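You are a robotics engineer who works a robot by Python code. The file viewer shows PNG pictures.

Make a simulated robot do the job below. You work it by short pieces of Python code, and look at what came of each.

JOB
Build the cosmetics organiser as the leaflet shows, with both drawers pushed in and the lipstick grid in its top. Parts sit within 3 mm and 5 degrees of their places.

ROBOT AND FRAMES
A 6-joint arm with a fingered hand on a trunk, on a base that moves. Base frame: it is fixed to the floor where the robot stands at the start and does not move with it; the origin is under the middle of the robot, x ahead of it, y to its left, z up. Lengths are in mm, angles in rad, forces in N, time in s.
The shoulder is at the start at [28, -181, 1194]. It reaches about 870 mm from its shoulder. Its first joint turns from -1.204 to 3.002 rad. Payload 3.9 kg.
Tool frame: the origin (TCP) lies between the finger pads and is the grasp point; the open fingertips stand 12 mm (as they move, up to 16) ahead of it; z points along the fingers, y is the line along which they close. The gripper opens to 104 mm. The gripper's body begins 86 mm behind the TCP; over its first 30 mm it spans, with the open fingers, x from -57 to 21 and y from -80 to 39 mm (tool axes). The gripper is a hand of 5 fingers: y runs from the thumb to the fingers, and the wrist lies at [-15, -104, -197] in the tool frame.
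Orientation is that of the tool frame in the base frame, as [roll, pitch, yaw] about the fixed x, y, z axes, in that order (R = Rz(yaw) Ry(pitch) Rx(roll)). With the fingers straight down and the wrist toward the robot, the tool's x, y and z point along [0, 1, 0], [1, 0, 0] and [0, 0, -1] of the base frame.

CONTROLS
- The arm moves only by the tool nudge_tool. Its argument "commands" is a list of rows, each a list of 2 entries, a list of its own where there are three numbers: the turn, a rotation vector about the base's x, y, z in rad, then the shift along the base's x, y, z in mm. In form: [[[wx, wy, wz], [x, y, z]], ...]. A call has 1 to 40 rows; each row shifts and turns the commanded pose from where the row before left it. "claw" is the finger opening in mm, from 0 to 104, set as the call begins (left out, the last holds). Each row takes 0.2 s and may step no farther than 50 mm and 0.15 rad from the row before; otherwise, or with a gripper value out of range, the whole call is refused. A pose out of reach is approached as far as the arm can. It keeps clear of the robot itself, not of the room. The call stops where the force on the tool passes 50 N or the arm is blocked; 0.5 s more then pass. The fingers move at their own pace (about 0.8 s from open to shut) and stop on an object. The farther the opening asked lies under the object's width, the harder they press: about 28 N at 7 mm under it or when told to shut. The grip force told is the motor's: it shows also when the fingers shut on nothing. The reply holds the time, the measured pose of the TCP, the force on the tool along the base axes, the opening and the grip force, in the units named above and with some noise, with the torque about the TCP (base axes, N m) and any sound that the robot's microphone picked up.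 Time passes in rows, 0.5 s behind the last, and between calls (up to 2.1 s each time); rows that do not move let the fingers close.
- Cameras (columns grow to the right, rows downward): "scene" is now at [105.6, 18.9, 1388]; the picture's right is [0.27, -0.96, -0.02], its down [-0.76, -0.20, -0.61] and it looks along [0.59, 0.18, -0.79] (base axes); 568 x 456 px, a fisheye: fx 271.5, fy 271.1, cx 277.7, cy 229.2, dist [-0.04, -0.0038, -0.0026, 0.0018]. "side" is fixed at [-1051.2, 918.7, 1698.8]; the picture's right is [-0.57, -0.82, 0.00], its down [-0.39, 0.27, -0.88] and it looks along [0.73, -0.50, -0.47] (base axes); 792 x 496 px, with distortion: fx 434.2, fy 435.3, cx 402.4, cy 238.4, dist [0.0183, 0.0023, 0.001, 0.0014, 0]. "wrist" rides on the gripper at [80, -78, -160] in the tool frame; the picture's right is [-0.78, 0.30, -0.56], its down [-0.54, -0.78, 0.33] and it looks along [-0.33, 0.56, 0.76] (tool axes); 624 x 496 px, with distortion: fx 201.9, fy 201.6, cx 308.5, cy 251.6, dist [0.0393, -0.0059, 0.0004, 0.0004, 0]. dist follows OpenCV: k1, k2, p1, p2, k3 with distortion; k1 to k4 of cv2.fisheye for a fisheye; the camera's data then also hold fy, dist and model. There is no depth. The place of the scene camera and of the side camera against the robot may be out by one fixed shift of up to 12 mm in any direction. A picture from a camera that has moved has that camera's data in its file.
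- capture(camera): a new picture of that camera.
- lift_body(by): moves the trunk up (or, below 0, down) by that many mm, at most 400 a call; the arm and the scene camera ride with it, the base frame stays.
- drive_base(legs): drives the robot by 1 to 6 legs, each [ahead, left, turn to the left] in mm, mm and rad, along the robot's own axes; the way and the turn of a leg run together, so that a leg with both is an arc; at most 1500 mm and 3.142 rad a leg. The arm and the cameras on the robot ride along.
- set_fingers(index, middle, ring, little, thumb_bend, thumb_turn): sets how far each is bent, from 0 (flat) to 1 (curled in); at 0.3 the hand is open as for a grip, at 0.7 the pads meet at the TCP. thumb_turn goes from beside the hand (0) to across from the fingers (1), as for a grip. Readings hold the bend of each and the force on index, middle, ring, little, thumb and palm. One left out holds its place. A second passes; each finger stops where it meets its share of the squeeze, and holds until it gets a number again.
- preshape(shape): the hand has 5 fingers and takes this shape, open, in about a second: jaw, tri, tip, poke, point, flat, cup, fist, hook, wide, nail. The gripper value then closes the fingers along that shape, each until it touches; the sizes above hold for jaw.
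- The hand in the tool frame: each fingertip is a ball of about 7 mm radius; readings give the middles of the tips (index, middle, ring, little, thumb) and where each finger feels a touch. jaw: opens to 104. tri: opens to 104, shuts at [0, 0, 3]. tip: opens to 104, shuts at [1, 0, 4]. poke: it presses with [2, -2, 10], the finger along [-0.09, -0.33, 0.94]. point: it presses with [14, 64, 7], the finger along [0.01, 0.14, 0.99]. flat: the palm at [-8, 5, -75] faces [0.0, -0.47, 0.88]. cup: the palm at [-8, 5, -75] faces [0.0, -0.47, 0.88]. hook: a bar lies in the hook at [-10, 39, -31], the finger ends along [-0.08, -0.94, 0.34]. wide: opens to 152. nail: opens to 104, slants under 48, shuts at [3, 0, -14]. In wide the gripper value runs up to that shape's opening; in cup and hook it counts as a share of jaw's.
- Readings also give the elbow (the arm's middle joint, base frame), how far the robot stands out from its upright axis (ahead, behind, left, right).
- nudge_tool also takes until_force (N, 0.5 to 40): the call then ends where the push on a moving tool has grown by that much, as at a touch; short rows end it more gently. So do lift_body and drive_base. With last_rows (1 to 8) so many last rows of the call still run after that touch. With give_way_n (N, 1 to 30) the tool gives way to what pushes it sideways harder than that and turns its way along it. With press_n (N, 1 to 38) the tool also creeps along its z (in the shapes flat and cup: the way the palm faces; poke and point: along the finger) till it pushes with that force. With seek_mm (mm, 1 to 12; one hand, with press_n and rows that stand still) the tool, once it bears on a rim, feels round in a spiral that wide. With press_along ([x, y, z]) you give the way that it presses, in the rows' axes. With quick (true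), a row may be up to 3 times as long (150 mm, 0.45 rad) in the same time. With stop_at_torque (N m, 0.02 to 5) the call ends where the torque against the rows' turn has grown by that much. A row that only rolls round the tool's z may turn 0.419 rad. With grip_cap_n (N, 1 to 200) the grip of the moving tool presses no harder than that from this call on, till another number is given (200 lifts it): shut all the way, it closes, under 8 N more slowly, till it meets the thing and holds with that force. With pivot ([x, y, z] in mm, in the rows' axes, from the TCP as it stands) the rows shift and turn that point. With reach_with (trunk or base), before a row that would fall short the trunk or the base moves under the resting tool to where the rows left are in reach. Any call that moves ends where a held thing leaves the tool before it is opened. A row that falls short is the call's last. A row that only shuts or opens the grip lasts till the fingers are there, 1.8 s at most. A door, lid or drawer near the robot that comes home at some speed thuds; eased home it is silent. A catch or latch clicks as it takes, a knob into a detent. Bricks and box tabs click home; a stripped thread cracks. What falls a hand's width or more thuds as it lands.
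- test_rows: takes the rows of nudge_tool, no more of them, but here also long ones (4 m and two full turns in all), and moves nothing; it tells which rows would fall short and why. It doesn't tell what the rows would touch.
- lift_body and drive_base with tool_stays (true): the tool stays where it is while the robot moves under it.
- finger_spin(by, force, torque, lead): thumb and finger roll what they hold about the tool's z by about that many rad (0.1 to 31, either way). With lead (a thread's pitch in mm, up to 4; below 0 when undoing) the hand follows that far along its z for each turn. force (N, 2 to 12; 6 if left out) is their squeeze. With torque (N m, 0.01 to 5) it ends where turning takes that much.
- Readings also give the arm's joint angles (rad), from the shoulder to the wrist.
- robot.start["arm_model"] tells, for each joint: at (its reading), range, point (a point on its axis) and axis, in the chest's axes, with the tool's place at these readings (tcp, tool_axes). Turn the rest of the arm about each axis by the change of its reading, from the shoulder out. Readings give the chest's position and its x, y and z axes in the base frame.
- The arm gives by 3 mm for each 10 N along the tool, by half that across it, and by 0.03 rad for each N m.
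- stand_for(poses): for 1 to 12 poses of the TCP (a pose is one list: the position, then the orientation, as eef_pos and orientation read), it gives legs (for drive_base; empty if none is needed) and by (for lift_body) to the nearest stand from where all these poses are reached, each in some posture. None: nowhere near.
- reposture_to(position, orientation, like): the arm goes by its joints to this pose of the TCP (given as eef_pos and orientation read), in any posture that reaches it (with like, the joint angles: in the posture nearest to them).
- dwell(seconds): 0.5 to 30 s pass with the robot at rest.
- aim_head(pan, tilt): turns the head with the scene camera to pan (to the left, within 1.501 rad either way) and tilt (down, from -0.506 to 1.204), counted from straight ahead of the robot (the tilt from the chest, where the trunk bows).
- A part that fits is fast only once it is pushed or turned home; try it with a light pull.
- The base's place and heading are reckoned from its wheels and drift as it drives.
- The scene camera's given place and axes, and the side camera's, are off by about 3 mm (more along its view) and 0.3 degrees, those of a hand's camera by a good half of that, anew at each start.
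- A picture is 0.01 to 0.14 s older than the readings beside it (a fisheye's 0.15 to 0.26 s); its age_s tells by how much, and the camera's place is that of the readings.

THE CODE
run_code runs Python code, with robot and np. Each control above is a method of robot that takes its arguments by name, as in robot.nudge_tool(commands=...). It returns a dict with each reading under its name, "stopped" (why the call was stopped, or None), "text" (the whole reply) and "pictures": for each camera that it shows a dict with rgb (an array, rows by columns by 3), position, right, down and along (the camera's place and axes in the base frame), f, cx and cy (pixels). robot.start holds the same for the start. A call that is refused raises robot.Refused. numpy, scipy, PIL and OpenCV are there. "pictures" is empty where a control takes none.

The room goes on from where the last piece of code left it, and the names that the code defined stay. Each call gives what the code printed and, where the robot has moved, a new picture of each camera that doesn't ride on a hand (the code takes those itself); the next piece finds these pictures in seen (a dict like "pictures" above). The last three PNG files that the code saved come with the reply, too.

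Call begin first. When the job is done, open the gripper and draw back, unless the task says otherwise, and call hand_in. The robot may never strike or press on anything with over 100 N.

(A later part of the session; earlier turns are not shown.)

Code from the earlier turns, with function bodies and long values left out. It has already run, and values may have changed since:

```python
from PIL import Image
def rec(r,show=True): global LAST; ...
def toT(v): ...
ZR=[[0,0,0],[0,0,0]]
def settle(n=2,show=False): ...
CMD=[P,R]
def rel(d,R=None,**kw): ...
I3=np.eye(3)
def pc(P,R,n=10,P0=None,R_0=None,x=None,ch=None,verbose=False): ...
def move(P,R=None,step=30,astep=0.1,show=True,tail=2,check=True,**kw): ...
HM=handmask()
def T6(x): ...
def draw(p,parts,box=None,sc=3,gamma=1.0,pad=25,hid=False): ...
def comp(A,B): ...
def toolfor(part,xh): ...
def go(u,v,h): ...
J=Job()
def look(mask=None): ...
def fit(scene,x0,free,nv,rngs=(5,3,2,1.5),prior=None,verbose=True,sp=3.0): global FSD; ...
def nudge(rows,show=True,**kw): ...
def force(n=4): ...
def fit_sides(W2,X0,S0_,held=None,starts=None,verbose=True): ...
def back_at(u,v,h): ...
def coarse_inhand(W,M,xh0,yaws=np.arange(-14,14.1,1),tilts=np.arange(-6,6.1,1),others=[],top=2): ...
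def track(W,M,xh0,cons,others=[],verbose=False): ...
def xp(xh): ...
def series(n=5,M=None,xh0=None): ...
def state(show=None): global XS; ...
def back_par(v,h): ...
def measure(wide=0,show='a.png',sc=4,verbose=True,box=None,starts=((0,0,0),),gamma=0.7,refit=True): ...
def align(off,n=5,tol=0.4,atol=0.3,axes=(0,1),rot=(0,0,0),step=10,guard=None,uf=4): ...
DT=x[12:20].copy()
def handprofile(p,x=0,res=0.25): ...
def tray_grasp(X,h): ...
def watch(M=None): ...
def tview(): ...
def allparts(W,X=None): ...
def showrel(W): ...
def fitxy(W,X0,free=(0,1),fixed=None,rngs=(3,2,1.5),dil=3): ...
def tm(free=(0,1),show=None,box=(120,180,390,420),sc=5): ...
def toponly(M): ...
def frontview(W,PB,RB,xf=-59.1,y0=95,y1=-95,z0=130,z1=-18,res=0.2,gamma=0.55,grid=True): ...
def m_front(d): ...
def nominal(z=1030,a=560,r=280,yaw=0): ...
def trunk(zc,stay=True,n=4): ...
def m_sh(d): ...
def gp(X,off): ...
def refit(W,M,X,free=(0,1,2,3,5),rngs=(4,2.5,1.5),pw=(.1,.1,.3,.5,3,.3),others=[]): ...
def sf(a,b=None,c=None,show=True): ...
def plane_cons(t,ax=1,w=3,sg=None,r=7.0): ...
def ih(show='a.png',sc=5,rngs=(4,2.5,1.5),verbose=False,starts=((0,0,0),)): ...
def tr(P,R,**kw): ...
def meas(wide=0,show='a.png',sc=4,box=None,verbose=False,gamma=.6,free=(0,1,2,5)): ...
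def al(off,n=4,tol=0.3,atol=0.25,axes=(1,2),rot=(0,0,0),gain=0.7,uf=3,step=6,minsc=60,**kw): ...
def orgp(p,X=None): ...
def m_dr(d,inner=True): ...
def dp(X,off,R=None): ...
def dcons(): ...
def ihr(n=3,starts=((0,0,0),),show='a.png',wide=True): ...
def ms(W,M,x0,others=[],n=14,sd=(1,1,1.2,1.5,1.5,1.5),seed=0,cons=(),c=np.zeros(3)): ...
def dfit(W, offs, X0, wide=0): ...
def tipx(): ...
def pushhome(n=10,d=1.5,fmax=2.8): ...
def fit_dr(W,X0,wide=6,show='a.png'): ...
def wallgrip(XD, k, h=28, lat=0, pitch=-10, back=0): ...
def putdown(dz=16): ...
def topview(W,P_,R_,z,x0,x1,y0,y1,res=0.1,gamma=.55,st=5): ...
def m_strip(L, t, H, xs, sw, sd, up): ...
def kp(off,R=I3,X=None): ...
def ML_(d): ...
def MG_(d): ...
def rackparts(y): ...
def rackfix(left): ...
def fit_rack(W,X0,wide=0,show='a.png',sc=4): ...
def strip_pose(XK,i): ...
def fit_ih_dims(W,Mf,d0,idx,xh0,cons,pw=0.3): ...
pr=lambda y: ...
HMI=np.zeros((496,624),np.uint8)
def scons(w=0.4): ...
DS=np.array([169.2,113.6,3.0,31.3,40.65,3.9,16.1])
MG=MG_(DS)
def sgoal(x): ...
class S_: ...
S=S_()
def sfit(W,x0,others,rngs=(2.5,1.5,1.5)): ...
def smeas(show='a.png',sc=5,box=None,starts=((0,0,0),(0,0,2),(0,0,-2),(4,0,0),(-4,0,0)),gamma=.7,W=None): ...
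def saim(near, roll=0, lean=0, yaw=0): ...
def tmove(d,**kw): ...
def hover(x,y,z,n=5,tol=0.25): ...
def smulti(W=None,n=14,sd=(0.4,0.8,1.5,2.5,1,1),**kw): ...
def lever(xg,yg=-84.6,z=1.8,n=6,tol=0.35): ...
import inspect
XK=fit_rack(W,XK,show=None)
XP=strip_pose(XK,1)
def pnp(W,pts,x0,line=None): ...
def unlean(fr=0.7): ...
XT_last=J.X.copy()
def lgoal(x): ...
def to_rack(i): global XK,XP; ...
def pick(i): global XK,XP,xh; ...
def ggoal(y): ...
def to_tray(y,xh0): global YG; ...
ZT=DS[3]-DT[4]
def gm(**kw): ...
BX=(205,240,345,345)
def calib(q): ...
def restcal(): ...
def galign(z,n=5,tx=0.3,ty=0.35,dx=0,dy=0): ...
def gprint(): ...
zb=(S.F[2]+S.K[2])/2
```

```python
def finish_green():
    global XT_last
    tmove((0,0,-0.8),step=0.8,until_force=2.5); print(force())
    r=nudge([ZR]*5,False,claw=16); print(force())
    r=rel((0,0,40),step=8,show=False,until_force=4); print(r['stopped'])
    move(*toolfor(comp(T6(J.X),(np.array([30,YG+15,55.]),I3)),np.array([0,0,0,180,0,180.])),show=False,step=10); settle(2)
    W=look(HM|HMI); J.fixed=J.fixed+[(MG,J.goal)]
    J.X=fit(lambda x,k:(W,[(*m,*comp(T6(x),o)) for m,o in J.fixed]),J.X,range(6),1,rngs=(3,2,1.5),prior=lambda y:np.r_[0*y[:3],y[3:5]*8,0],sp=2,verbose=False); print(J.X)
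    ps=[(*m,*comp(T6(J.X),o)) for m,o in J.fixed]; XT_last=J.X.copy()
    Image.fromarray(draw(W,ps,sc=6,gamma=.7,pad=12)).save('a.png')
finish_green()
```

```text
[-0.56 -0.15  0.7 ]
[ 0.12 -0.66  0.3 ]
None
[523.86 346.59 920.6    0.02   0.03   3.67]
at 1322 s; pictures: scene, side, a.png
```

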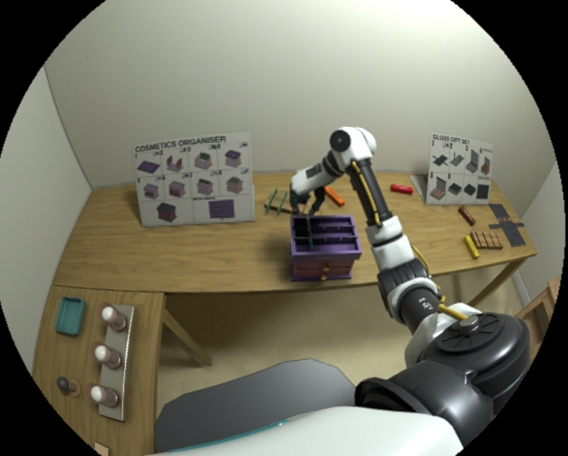

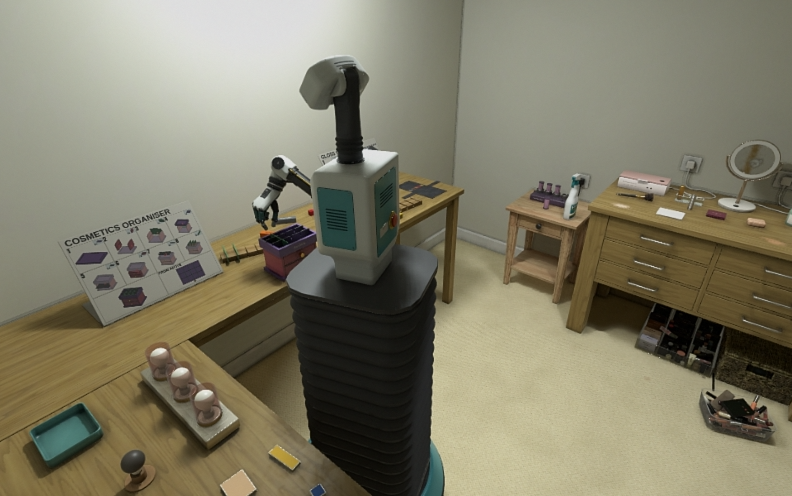

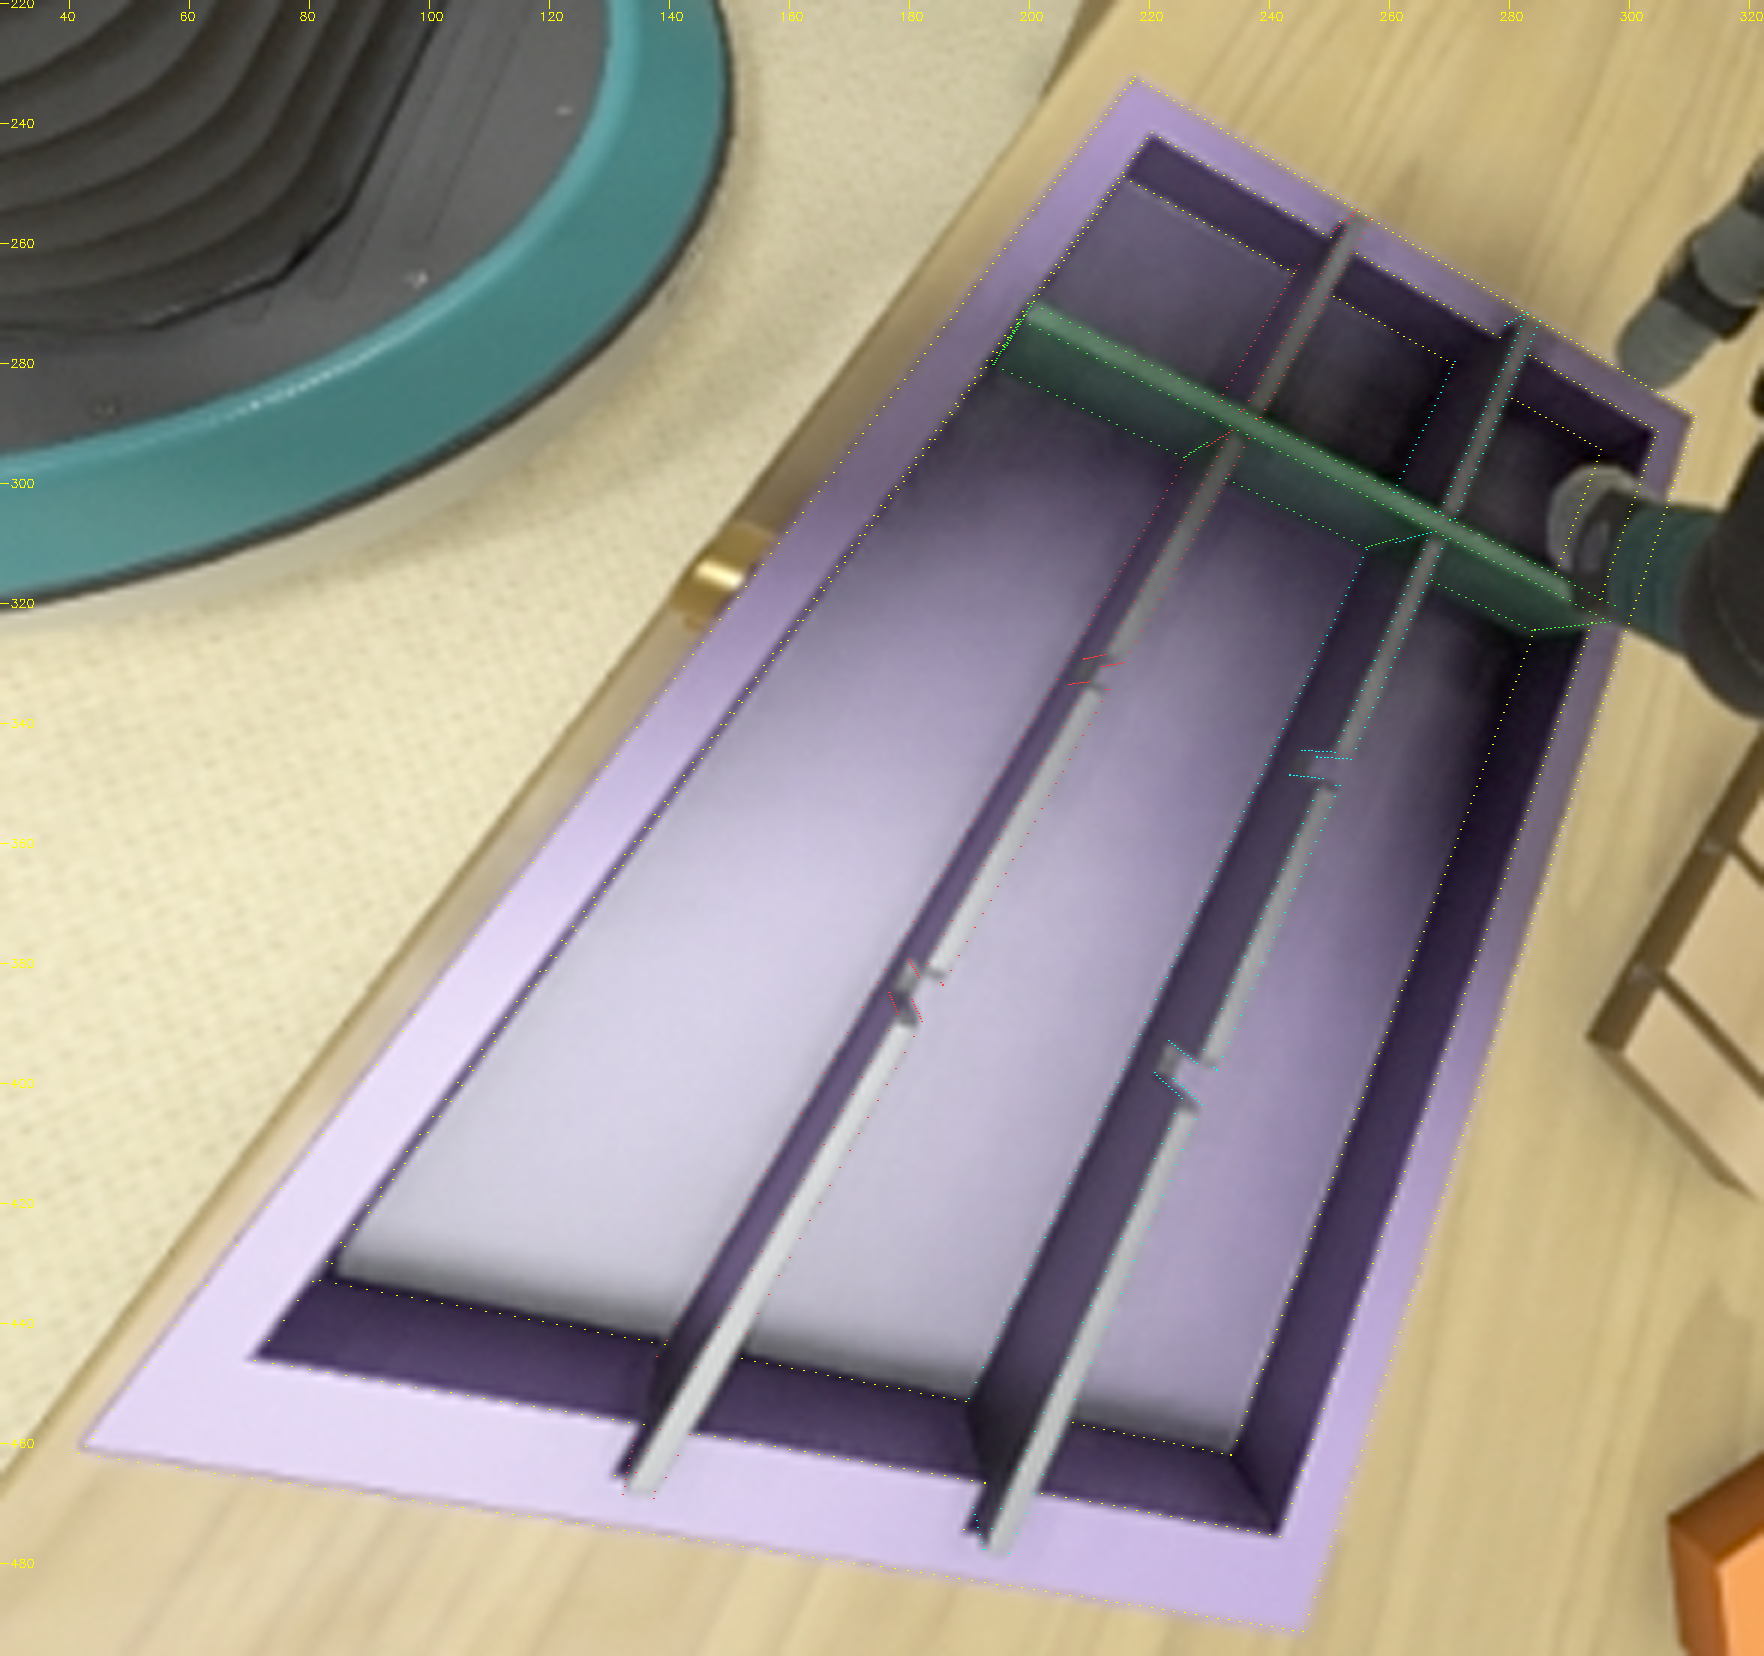

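```python
def to_rack(i):
    global XK,XP
    P=CMD[0].copy(); P[2]=1010; move(P,show=False,step=15)
    move(*nominal(1010,a=580,r=230,yaw=40),show=False); go(105,375,38)
    XP=strip_pose(XK,i)
    P,R=gp(XP,(0,0,190)); print(pc(P,R)); move(P,R,show=False)
    P,R=gp(XP,(0,0,70)); move(P,R,show=False,until_force=6,step=15,claw=18)
    settle(2); W=look(HM|HMI); XK=fit_rack(W,XK,wide=20)
XK[2]=780.8
to_rack(3)
```

```text
t 1327.6 P [ 699.7  556.4 1010.1] rpy [ 0.1  0.1 78.6] F [ 0.3 -0.2  0.1] M [0.02 0.01 0.  ] gap 16.3 gf 0.0 stop 
base [106.9 376.   38.2]
{'err': 0.17, 'mar': 0.29, 'sv': 106.11, 'ez': 1056.11, 'x': array([ 0.66,  0.47,  1.52,  0.83, -1.63, -0.53]), 'elbow': array([ 481.,  250., 1073.])}
rack [747.06 429.17 781.14   0.     0.   -15.33] score 226
at 1336 s; pictures: scene, side, a.png
```

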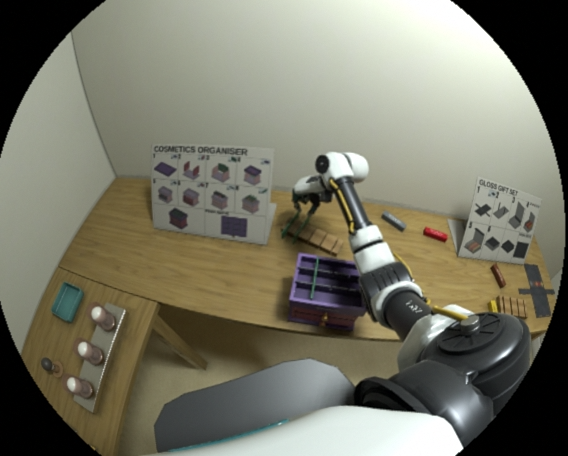

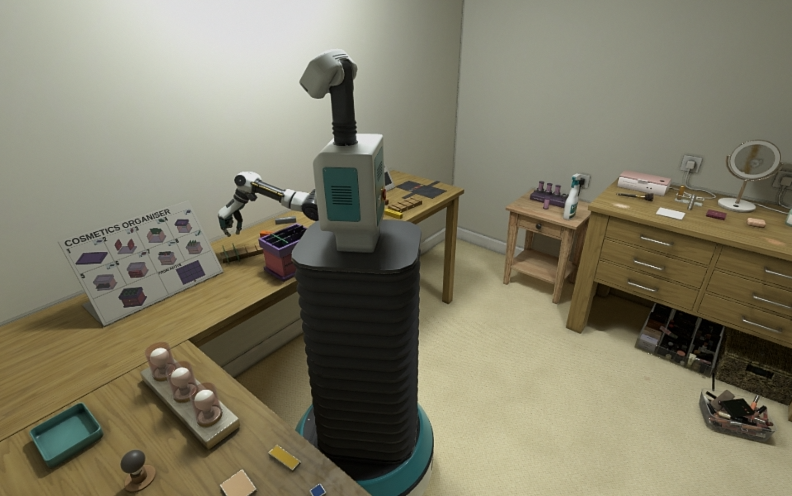

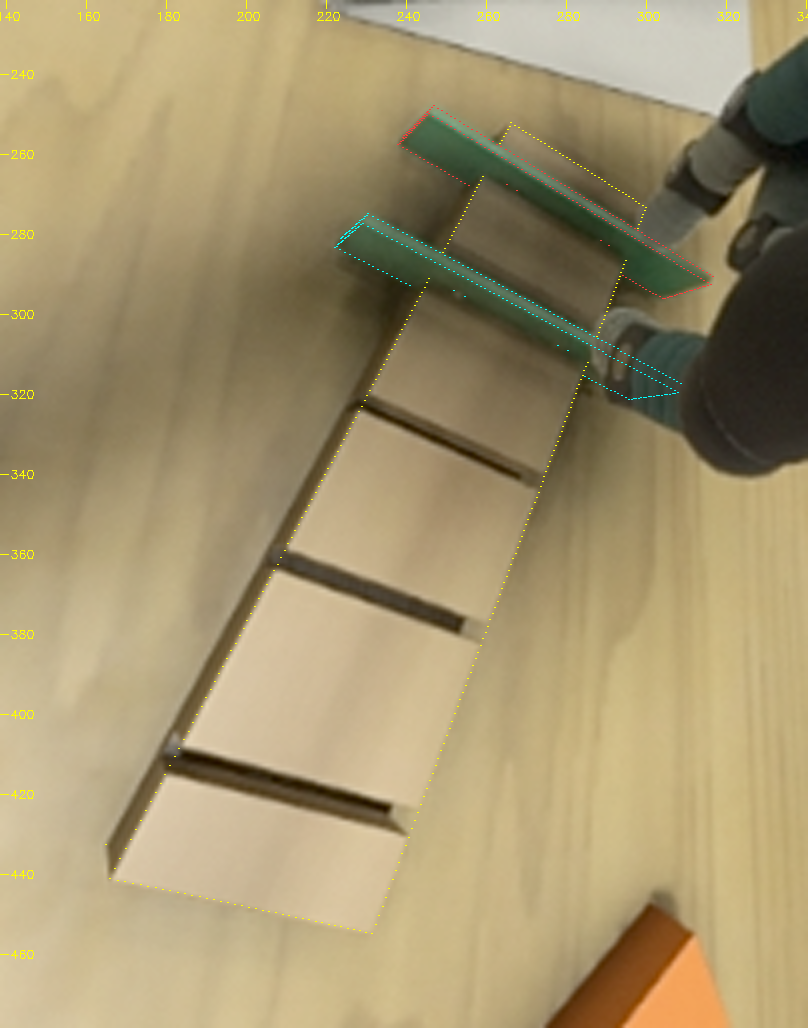

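```python
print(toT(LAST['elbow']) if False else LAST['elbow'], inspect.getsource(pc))
for i in (3,4):
    print(pc(*gp(strip_pose(XK,i),(0,0,-4))))
```

```text
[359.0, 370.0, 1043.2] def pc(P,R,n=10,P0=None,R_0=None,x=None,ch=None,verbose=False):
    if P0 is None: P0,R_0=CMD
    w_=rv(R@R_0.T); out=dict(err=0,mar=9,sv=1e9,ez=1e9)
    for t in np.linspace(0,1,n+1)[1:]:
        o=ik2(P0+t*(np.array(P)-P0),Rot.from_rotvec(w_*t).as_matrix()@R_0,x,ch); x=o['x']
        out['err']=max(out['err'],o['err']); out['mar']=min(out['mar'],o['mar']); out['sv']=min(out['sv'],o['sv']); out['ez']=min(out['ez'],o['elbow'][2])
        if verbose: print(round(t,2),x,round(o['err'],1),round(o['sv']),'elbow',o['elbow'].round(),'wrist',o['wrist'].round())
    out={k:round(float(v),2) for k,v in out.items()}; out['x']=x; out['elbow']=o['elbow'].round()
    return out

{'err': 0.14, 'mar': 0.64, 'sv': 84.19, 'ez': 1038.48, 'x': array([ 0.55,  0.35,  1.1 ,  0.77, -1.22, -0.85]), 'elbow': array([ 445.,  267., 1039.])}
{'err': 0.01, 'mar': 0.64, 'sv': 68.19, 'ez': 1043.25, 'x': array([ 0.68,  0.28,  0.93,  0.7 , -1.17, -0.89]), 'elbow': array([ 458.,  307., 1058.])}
at 1336 s; pictures: none, as the robot has not moved
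```

```python
pick(3)
```

```text
rack [747.   428.74 779.31   0.     0.   -15.35] score 166
[757.34 466.84 816.66   0.     0.   -15.35]
None [758.1  469.09 814.4 ] [-0.03 -0.82  0.3 ]
rack [747.16 428.37 779.06   0.     0.   -15.25] score 131
[  -0.19   -1.11   -3.44  179.94   -0.12 -179.92]
t 1344.2 P [758.1 469.4 814.5] rpy [-0.1 -0.  74.9] F [-0.   0.6  1.2] M [ 0.01 -0.02  0.  ] gap 0.1 gf 6.6 stop 
[0.24 0.45 0.3 ] [[  2.8   3.3   3.5]
 [  1.1 -10.8   3.5]]
None [-0.36  0.21  0.1 ]
None [ 1.02 -0.09 -0.4 ]
at 1350 s; pictures: scene, side, b.png, a.png
```

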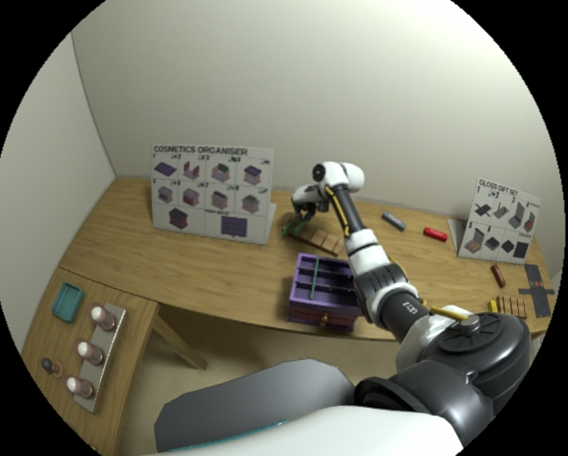

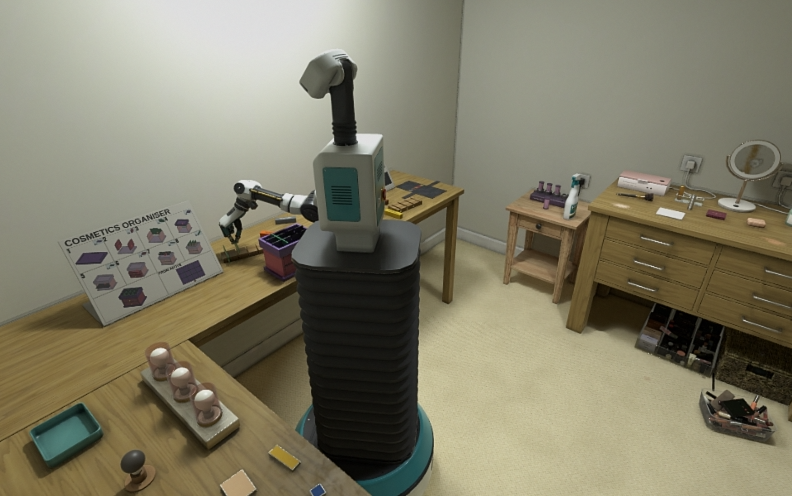

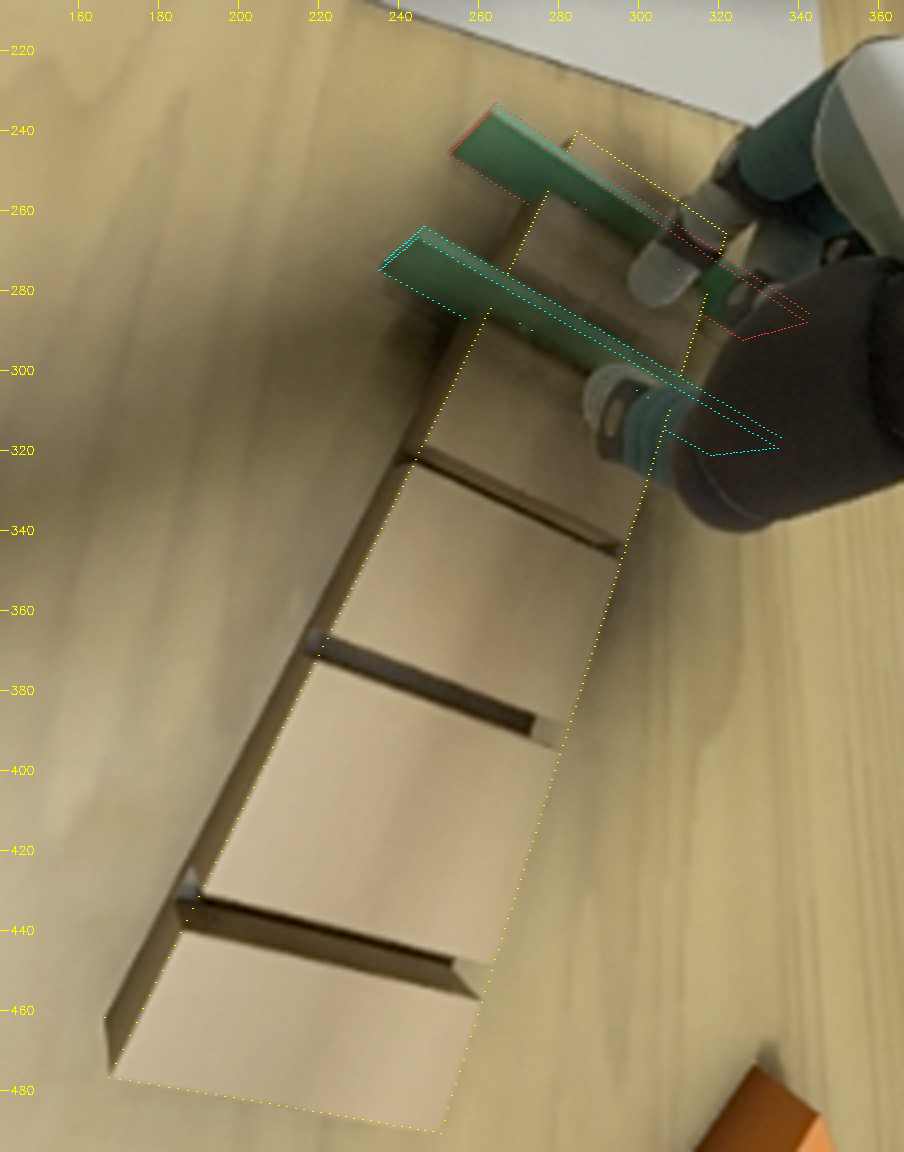

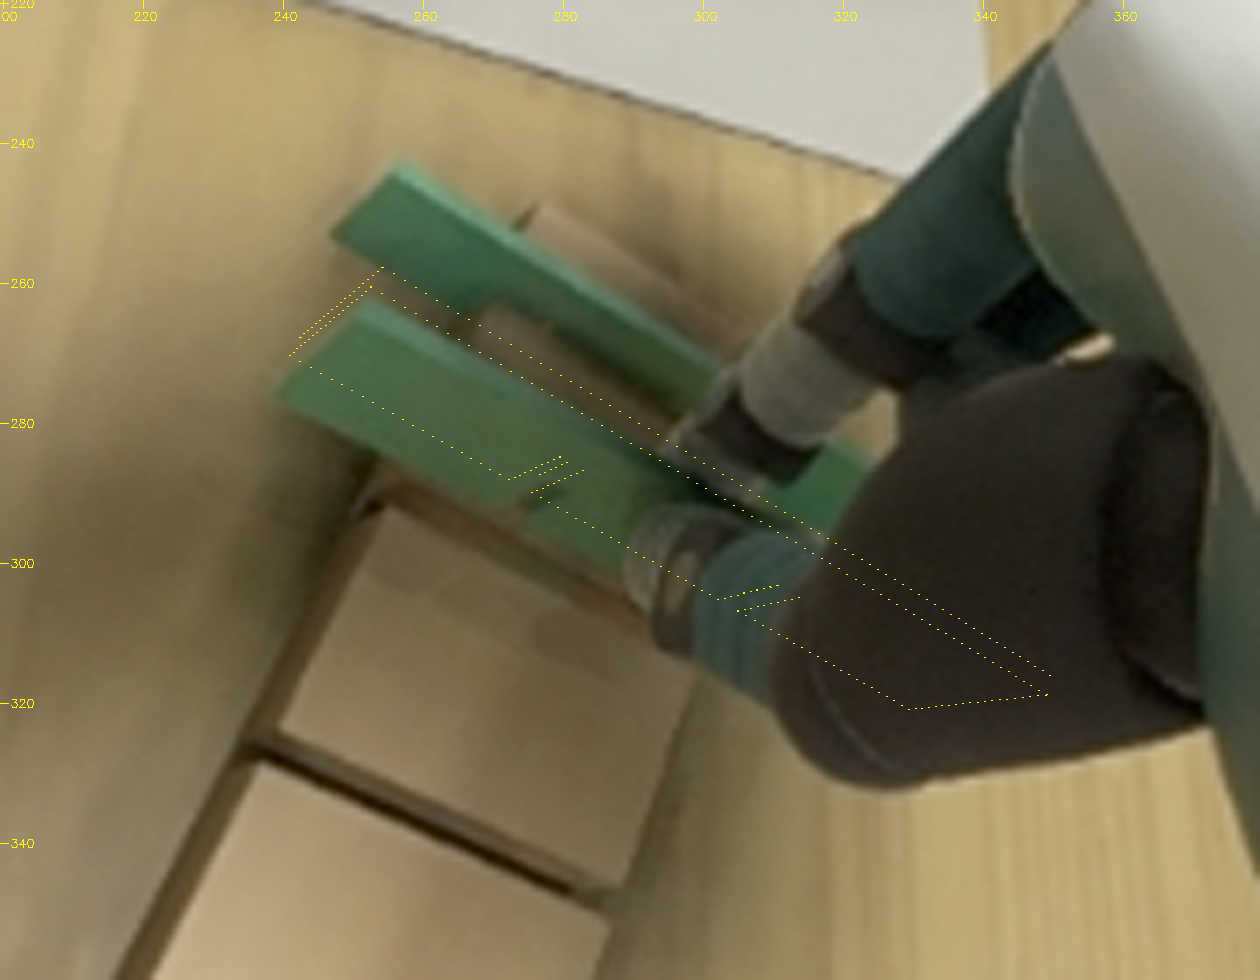

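```python
LEFT=[4]
W=to_tray(0.0,[0.2,-2.5,-2.8,177,-2,176]); S.r0=-2
smulti(W=W,sc=9,box=BX,sd=(0.4,0.8,0.8,4,1.5,4),n=16); gprint()
```

```text
t 1357.7 P [ 601.4  497.3 1012.9] rpy [-0.5 -0.1 74.6] F [ 0.6 -0.4 -0.1] M [-0.03  0.02  0.01] gap 0.1 gf 5.7 stop 
base [-22.6 457.4  25.3]
{'err': 0.01, 'mar': 0.23, 'sv': 76.25, 'ez': 1053.73, 'x': array([ 0.3 ,  0.86,  1.85,  1.46, -1.53, -0.79]), 'elbow': array([ 255.,  114., 1093.])} [524.17 349.81 994.25]
[523.73 346.49 920.04  -0.01   0.01   3.78]
t 1361.7 xh [ -0.5  -2.5  -2.7 175.5  -2.8 175.8] sc 58 359 near [-56.48  -0.45  46.35] far [57.1  -0.1  44.52] lean -1.2
[58, 58, 58, 57, 57, 57, 57, 57, 57, 46, 45, 43, 43, 32, 31, 17]
t 1361.7 xh [ -0.5  -2.5  -2.7 175.5  -2.5 175.9] sc 57 360 near [-56.36  -0.33  46.04] far [57.23 -0.22 44.74] lean -1.2
   front slot [ 0.44 -0.89 45.62] rear slot [ 0.44 -0.85 45.17] mid y -0.54 -0.5 F [-0.4  -1.34  0.2 ]
at 1363 s; pictures: scene, side, a.png
```

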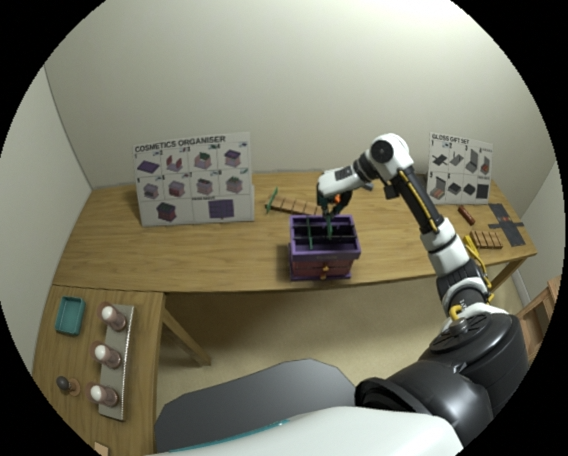

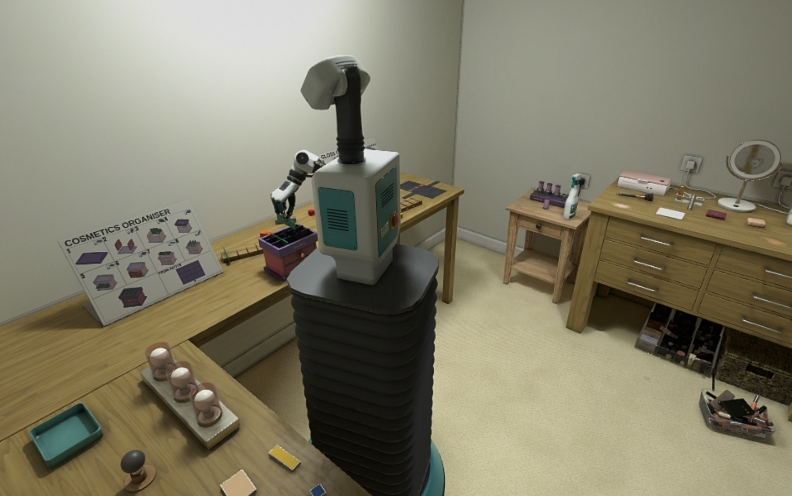

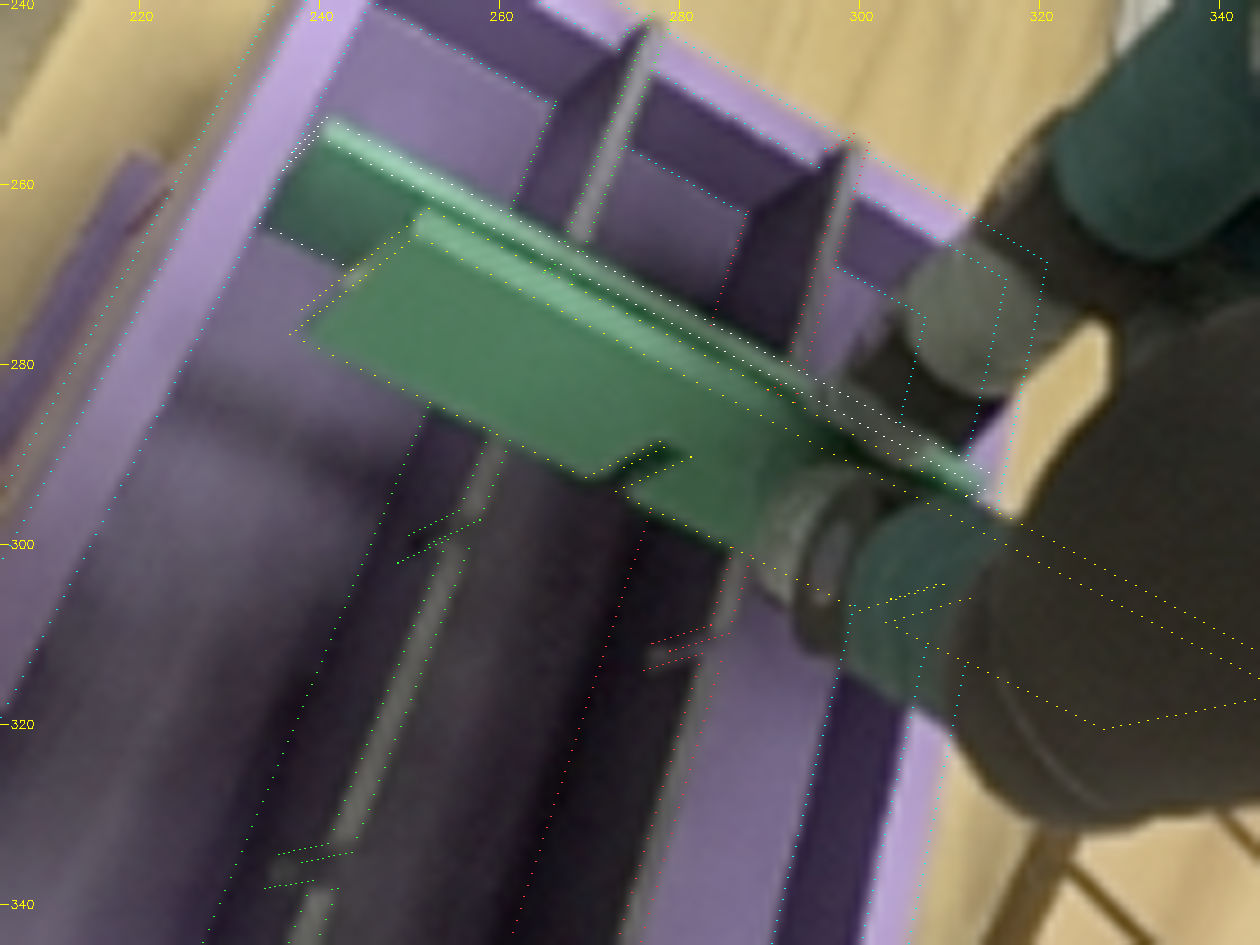

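```python
S.r0=-2.5
move(*saim((-DS[1]/2+3,YG-4,16),roll=0),show=False,step=8,astep=0.04,until_force=3); gm()
move(*saim((-DS[1]/2+3,YG-4,11),roll=0),show=False,step=3,astep=0.04,until_force=3); gm()
for i in range(4):
    tmove((0,0,-2 if i==0 else -1.0),step=1,until_force=2.5); gm()
    if np.mean([force()[2] for _ in range(2)])>1.2: break
gm(show='a.png',box=BX,sc=9)
```

```text
t 1364.4 xh [ -0.   -2.   -2.4 174.6   1.1 176.7] sc 59 325 near [-52.38  -2.71  11.62] far [60.98 -4.7  18.76] lean -0.9
   front slot [ 4.34 -3.96 13.98] rear slot [ 4.26 -4.64 16.4 ] mid y -3.69 -4.36 F [-0.04  0.22 -0.1 ]
t 1366.3 xh [  0.1  -2.3  -2.5 174.8   1.4 177.1] sc 57 332 near [-54.17  -2.37  12.05] far [59.42 -3.18 12.74] lean 0.2
   front slot [ 2.63 -3.24 12.28] rear slot [ 2.62 -3.52 12.51] mid y -3.3 -3.58 F [ 0.32  0.01 -0.2 ]
t 1368.2 xh [  0.1  -2.3  -2.8 174.8   1.2 176.9] sc 56 359 near [-53.36  -3.52   9.71] far [60.24 -3.77 10.1 ] lean 0.2
   front slot [ 3.44 -4.2   9.84] rear slot [ 3.44 -4.29  9.97] mid y -4.25 -4.34 F [0.05 0.51 0.4 ]
t 1371.7 xh [  0.2  -2.3  -2.9 174.8   1.2 176.8] sc 56 362 near [-53.46  -3.49   9.15] far [60.14 -3.62  9.69] lean 0.2
   front slot [ 3.34 -4.13  9.33] rear slot [ 3.34 -4.18  9.51] mid y -4.19 -4.24 F [-0.9  -0.57  0.3 ]
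t 1375.2 xh [  0.2  -2.3  -3.  174.4   1.8 176.7] sc 56 318 near [-53.1   -3.21   7.85] far [60.49 -3.24  9.43] lean -0.2
   front slot [ 3.7  -3.82  8.37] rear slot [ 3.69 -3.83  8.91] mid y -3.76 -3.77 F [ 0.11 -0.34  0.9 ]
t 1378.7 xh [ -0.1  -1.9  -2.8 173.8   1.4 176.5] sc 59 327 near [-53.06  -3.09   7.63] far [60.54 -2.76  8.62] lean -0.8
   front slot [ 3.74 -3.58  7.96] rear slot [ 3.74 -3.47  8.3 ] mid y -3.34 -3.23 F [-0.56 -0.15  3.1 ]
t 1381.4 xh [  0.1  -1.9  -2.9 173.9   1.8 176.7] sc 59 324 near [-52.95  -2.9    7.24] far [60.63 -3.04  9.1 ] lean -0.8
   front slot [ 3.84 -3.55  7.85] rear slot [ 3.84 -3.59  8.48] mid y -3.33 -3.38 F [ 0.6  -0.07  2.9 ]
at 1382 s; pictures: scene, side, a.png
```

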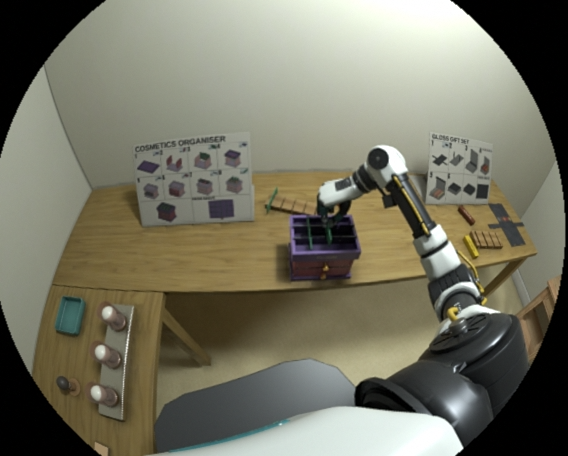

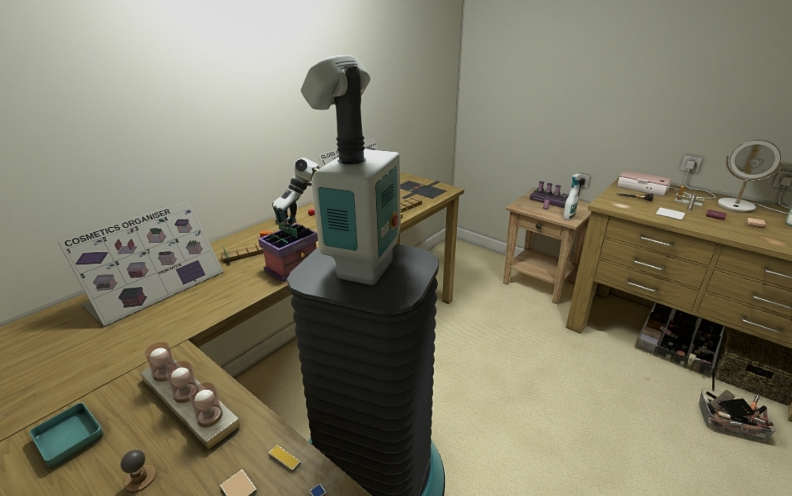

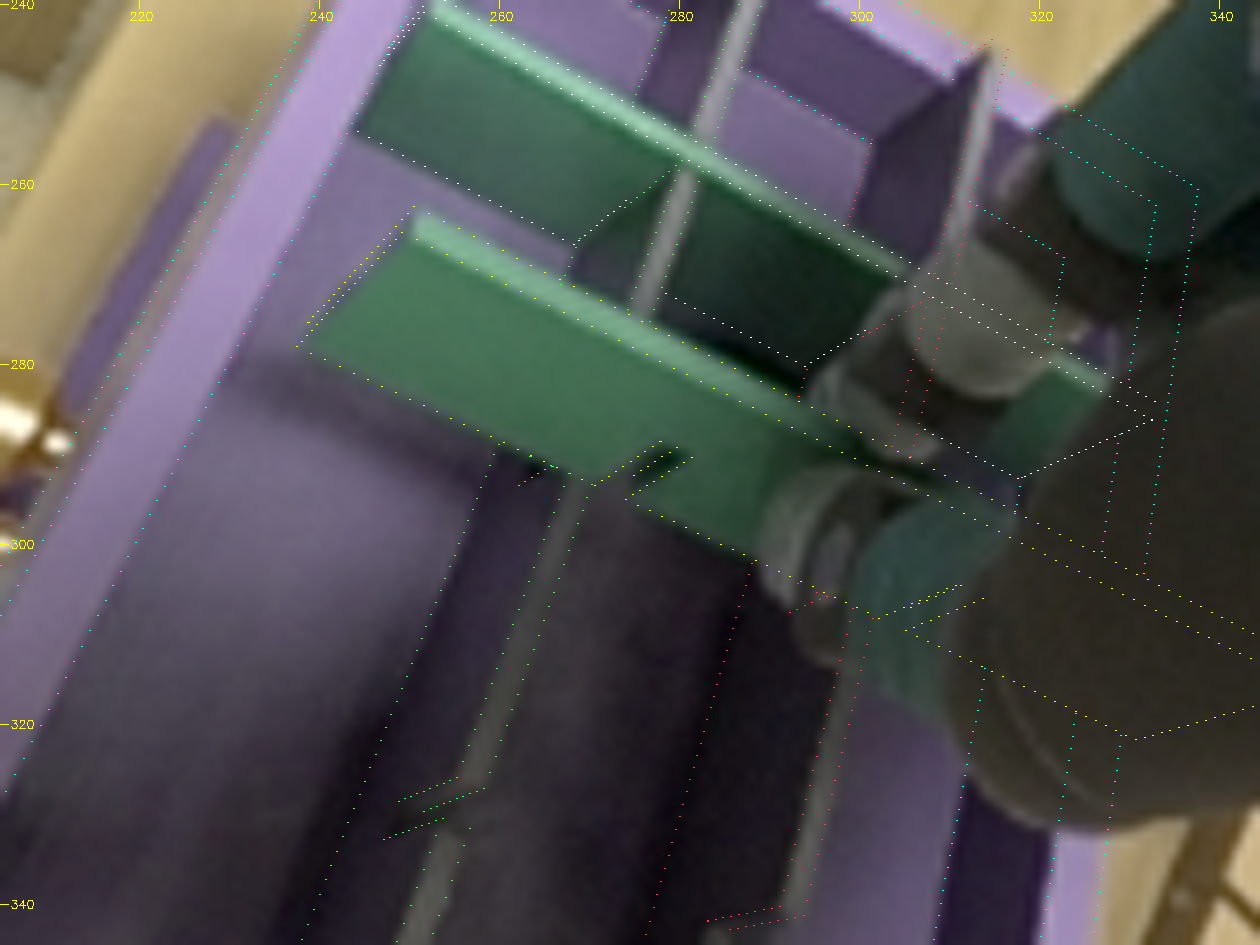

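```python
restcal()
tmove((0,0,3)); gm()
print(galign(ZT+1.6,n=4,tx=0.45,ty=0.6)); gm(show='a.png',box=BX,sc=9)
```

```text
t 1382.3 xh [ -0.2  -1.9  -2.7 174.    0.9 176.4] sc 58 322 near [-53.1   -3.19   7.92] far [60.49 -2.55  8.09] lean -0.7
   front slot [ 3.7  -3.58  7.98] rear slot [ 3.69 -3.36  8.04] mid y -3.39 -3.17 F [ 0.36 -0.21  2.9 ]
t 1384.2 xh [  0.1  -2.2  -2.7 174.6   1.2 176.7] sc 56 360 near [-53.71  -3.53   9.37] far [59.89 -3.38  9.73] lean -0.0
   front slot [ 3.09 -4.08  9.49] rear slot [ 3.09 -4.03  9.61] mid y -4.07 -4.02 F [-0.12 -0.07  0.  ]
t 1386.3 xh [  0.   -2.3  -2.7 174.5   1.1 176.7] sc 55 319 near [-55.38  -1.01  10.13] far [58.22 -1.05 10.33] lean -0.2
   front slot [ 1.42 -1.62 10.19] rear slot [ 1.42 -1.64 10.26] mid y -1.57 -1.58 F [-0.25 -0.14 -0.8 ]
t 1388.0 xh [ -0.1  -2.2  -2.7 174.6   0.8 176.6] sc 51 323 near [-56.49  -0.57  10.15] far [57.11 -0.19  9.78] lean -0.0
   front slot [ 0.31 -1.05 10.03] rear slot [ 0.31 -0.92  9.9 ] mid y -1.04 -0.91 F [ 0.36  0.52 -0.1 ]
t 1389.7 xh [ -0.1  -2.2  -2.7 174.6   0.6 176.4] sc 53 332 near [-57.56   0.51   9.82] far [56.04  1.12  9.06] lean -0.1
   front slot [-0.76  0.11  9.57] rear slot [-0.76  0.32  9.31] mid y 0.15 0.36 F [ 0.69  0.21 -0.8 ]
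t 1391.4 xh [ -0.2  -2.2  -2.6 174.6   0.7 176.5] sc 52 330 near [-57.44   0.54   9.64] far [56.16  0.98  9.08] lean -0.2
   front slot [-0.64  0.09  9.45] rear slot [-0.64  0.24  9.26] mid y 0.13 0.28 F [-0.39 -0.61  0.3 ]
False
t 1392.3 xh [ -0.1  -2.2  -2.7 174.6   0.5 176.4] sc 53 331 near [-57.57   0.45   9.76] far [56.02  1.06  8.91] lean -0.2
   front slot [-0.77  0.05  9.48] rear slot [-0.78  0.26  9.19] mid y 0.1 0.31 F [ 0.38 -0.84 -0.8 ]
at 1393 s; pictures: scene, side, a.png
```

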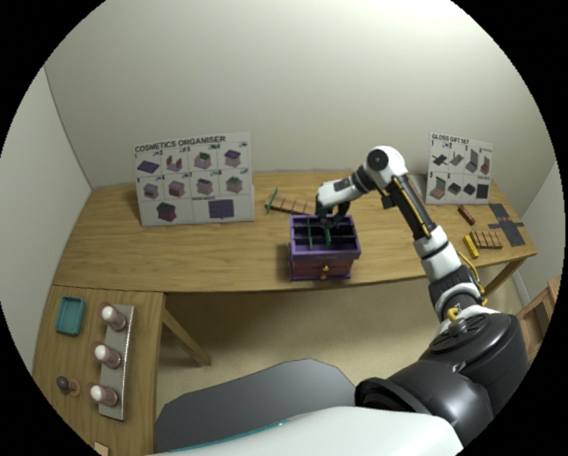

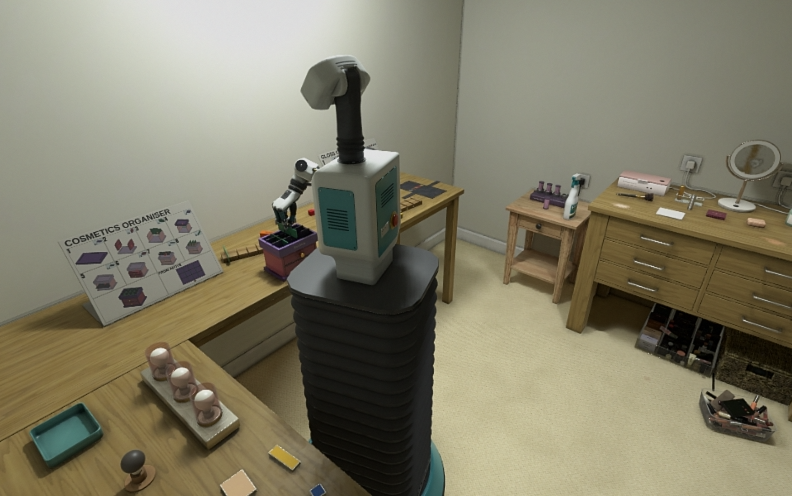

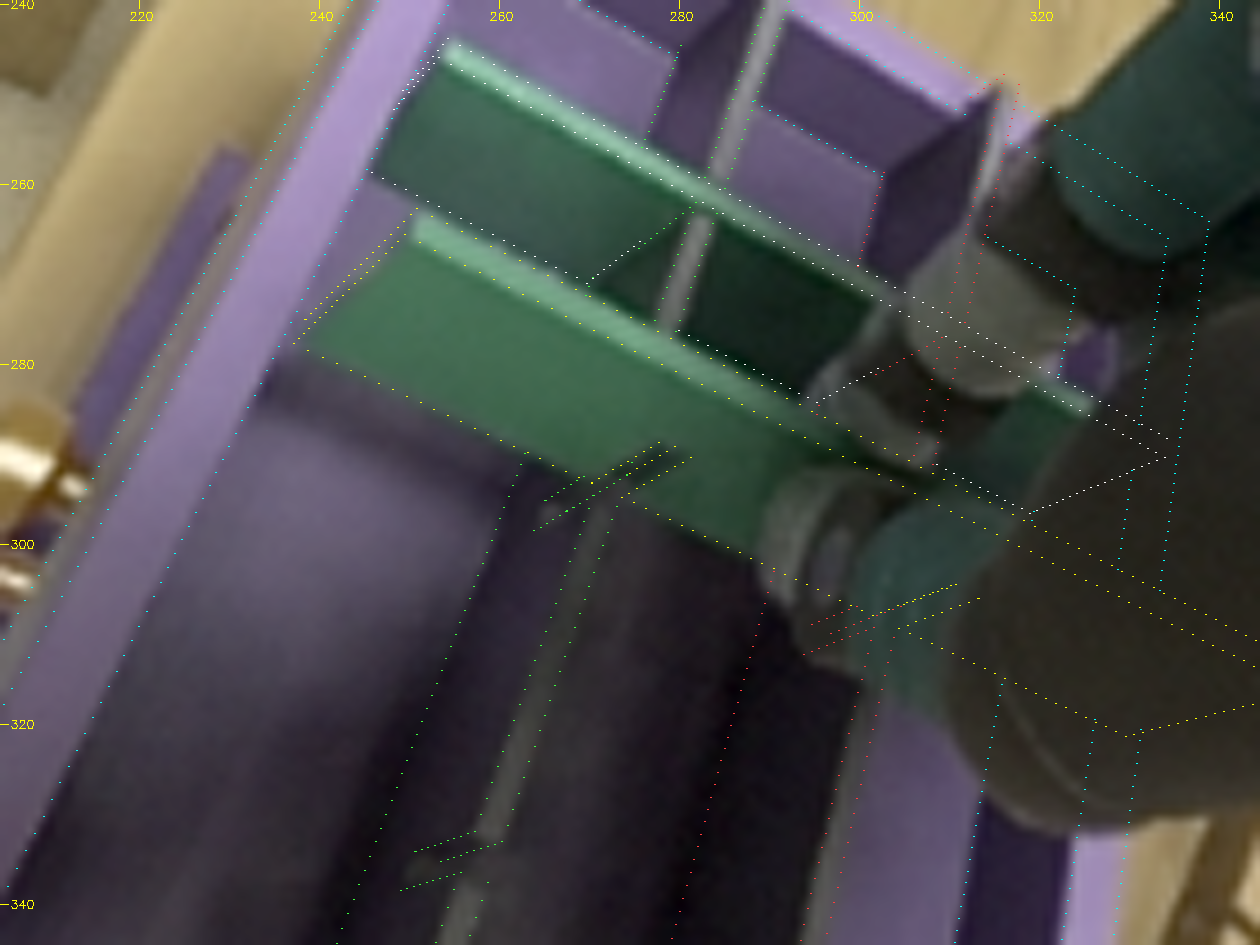

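```python
def gdown(zs):
    for z in zs:
        c=(S.F+S.K)/2; ym=(S.Fm[1]+S.Km[1])/2
        d=np.array([np.clip(-c[0]-0.15,-1,1)*0.6,np.clip(YG-ym,-1,1)*0.6,z-c[2]])
        r=tmove(d,step=1.0,until_force=2.5); gm()
        if r['stopped'] or np.array(LAST.get('mean force',LAST['force']))[2]>1.8 or abs(J.xh[4]-S.r0)>1.5: print('halt'); return False
    return True
ok=gdown([5.5,2,-2.5,-6,-11]); gm(show='a.png',box=BX,sc=9)
```

```text
t 1394.6 xh [ -0.   -2.2  -2.7 174.6   0.9 176.5] sc 55 326 near [-56.15   1.09   5.15] far [57.45  1.45  5.09] lean -0.1
   front slot [0.65 0.61 5.13] rear slot [0.65 0.73 5.11] mid y 0.64 0.76 F [-0.85  0.67 -0.1 ]
t 1396.9 xh [ -0.1  -2.2  -2.7 174.6   0.9 176.4] sc 56 332 near [-57.08   0.82   2.19] far [56.52  1.39  2.1 ] lean -0.0
   front slot [-0.28  0.41  2.16] rear slot [-0.28  0.6   2.13] mid y 0.42 0.62 F [-0.88 -0.16  0.9 ]
t 1399.4 xh [  0.1  -2.3  -2.7 174.6   1.1 176.6] sc 53 326 near [-57.16   0.92  -2.3 ] far [56.44  1.06 -2.16] lean -0.1
   front slot [-0.36  0.37 -2.25] rear slot [-0.36  0.42 -2.21] mid y 0.4 0.45 F [ 0.62  0.34 -0.4 ]
t 1401.7 xh [  0.1  -2.3  -2.7 174.5   1.  176.9] sc 52 331 near [-56.36   0.59  -5.82] far [57.24  0.2  -5.75] lean -0.1
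   front slot [ 0.44 -0.14 -5.8 ] rear slot [ 0.44 -0.27 -5.77] mid y -0.12 -0.25 F [-0.7  -0.94  0.  ]
t 1404.4 xh [ -0.1  -2.3  -2.7 174.9   1.3 176.8] sc 41 316 near [-56.21   0.43 -11.48] far [ 57.39   0.12 -10.95] lean 0.2
   front slot [  0.59  -0.28 -11.3 ] rear slot [  0.59  -0.38 -11.12] mid y -0.33 -0.44 F [ 0.25  0.14 -0.1 ]
t 1405.3 xh [ -0.1  -2.3  -2.7 174.8   1.3 176.8] sc 43 322 near [-56.25   0.53 -11.47] far [ 57.35   0.31 -10.85] lean 0.2
   front slot [  0.55  -0.14 -11.26] rear slot [  0.55  -0.22 -11.05] mid y -0.19 -0.26 F [ 0.45  0.81 -0.4 ]
at 1406 s; pictures: scene, side, a.png
```

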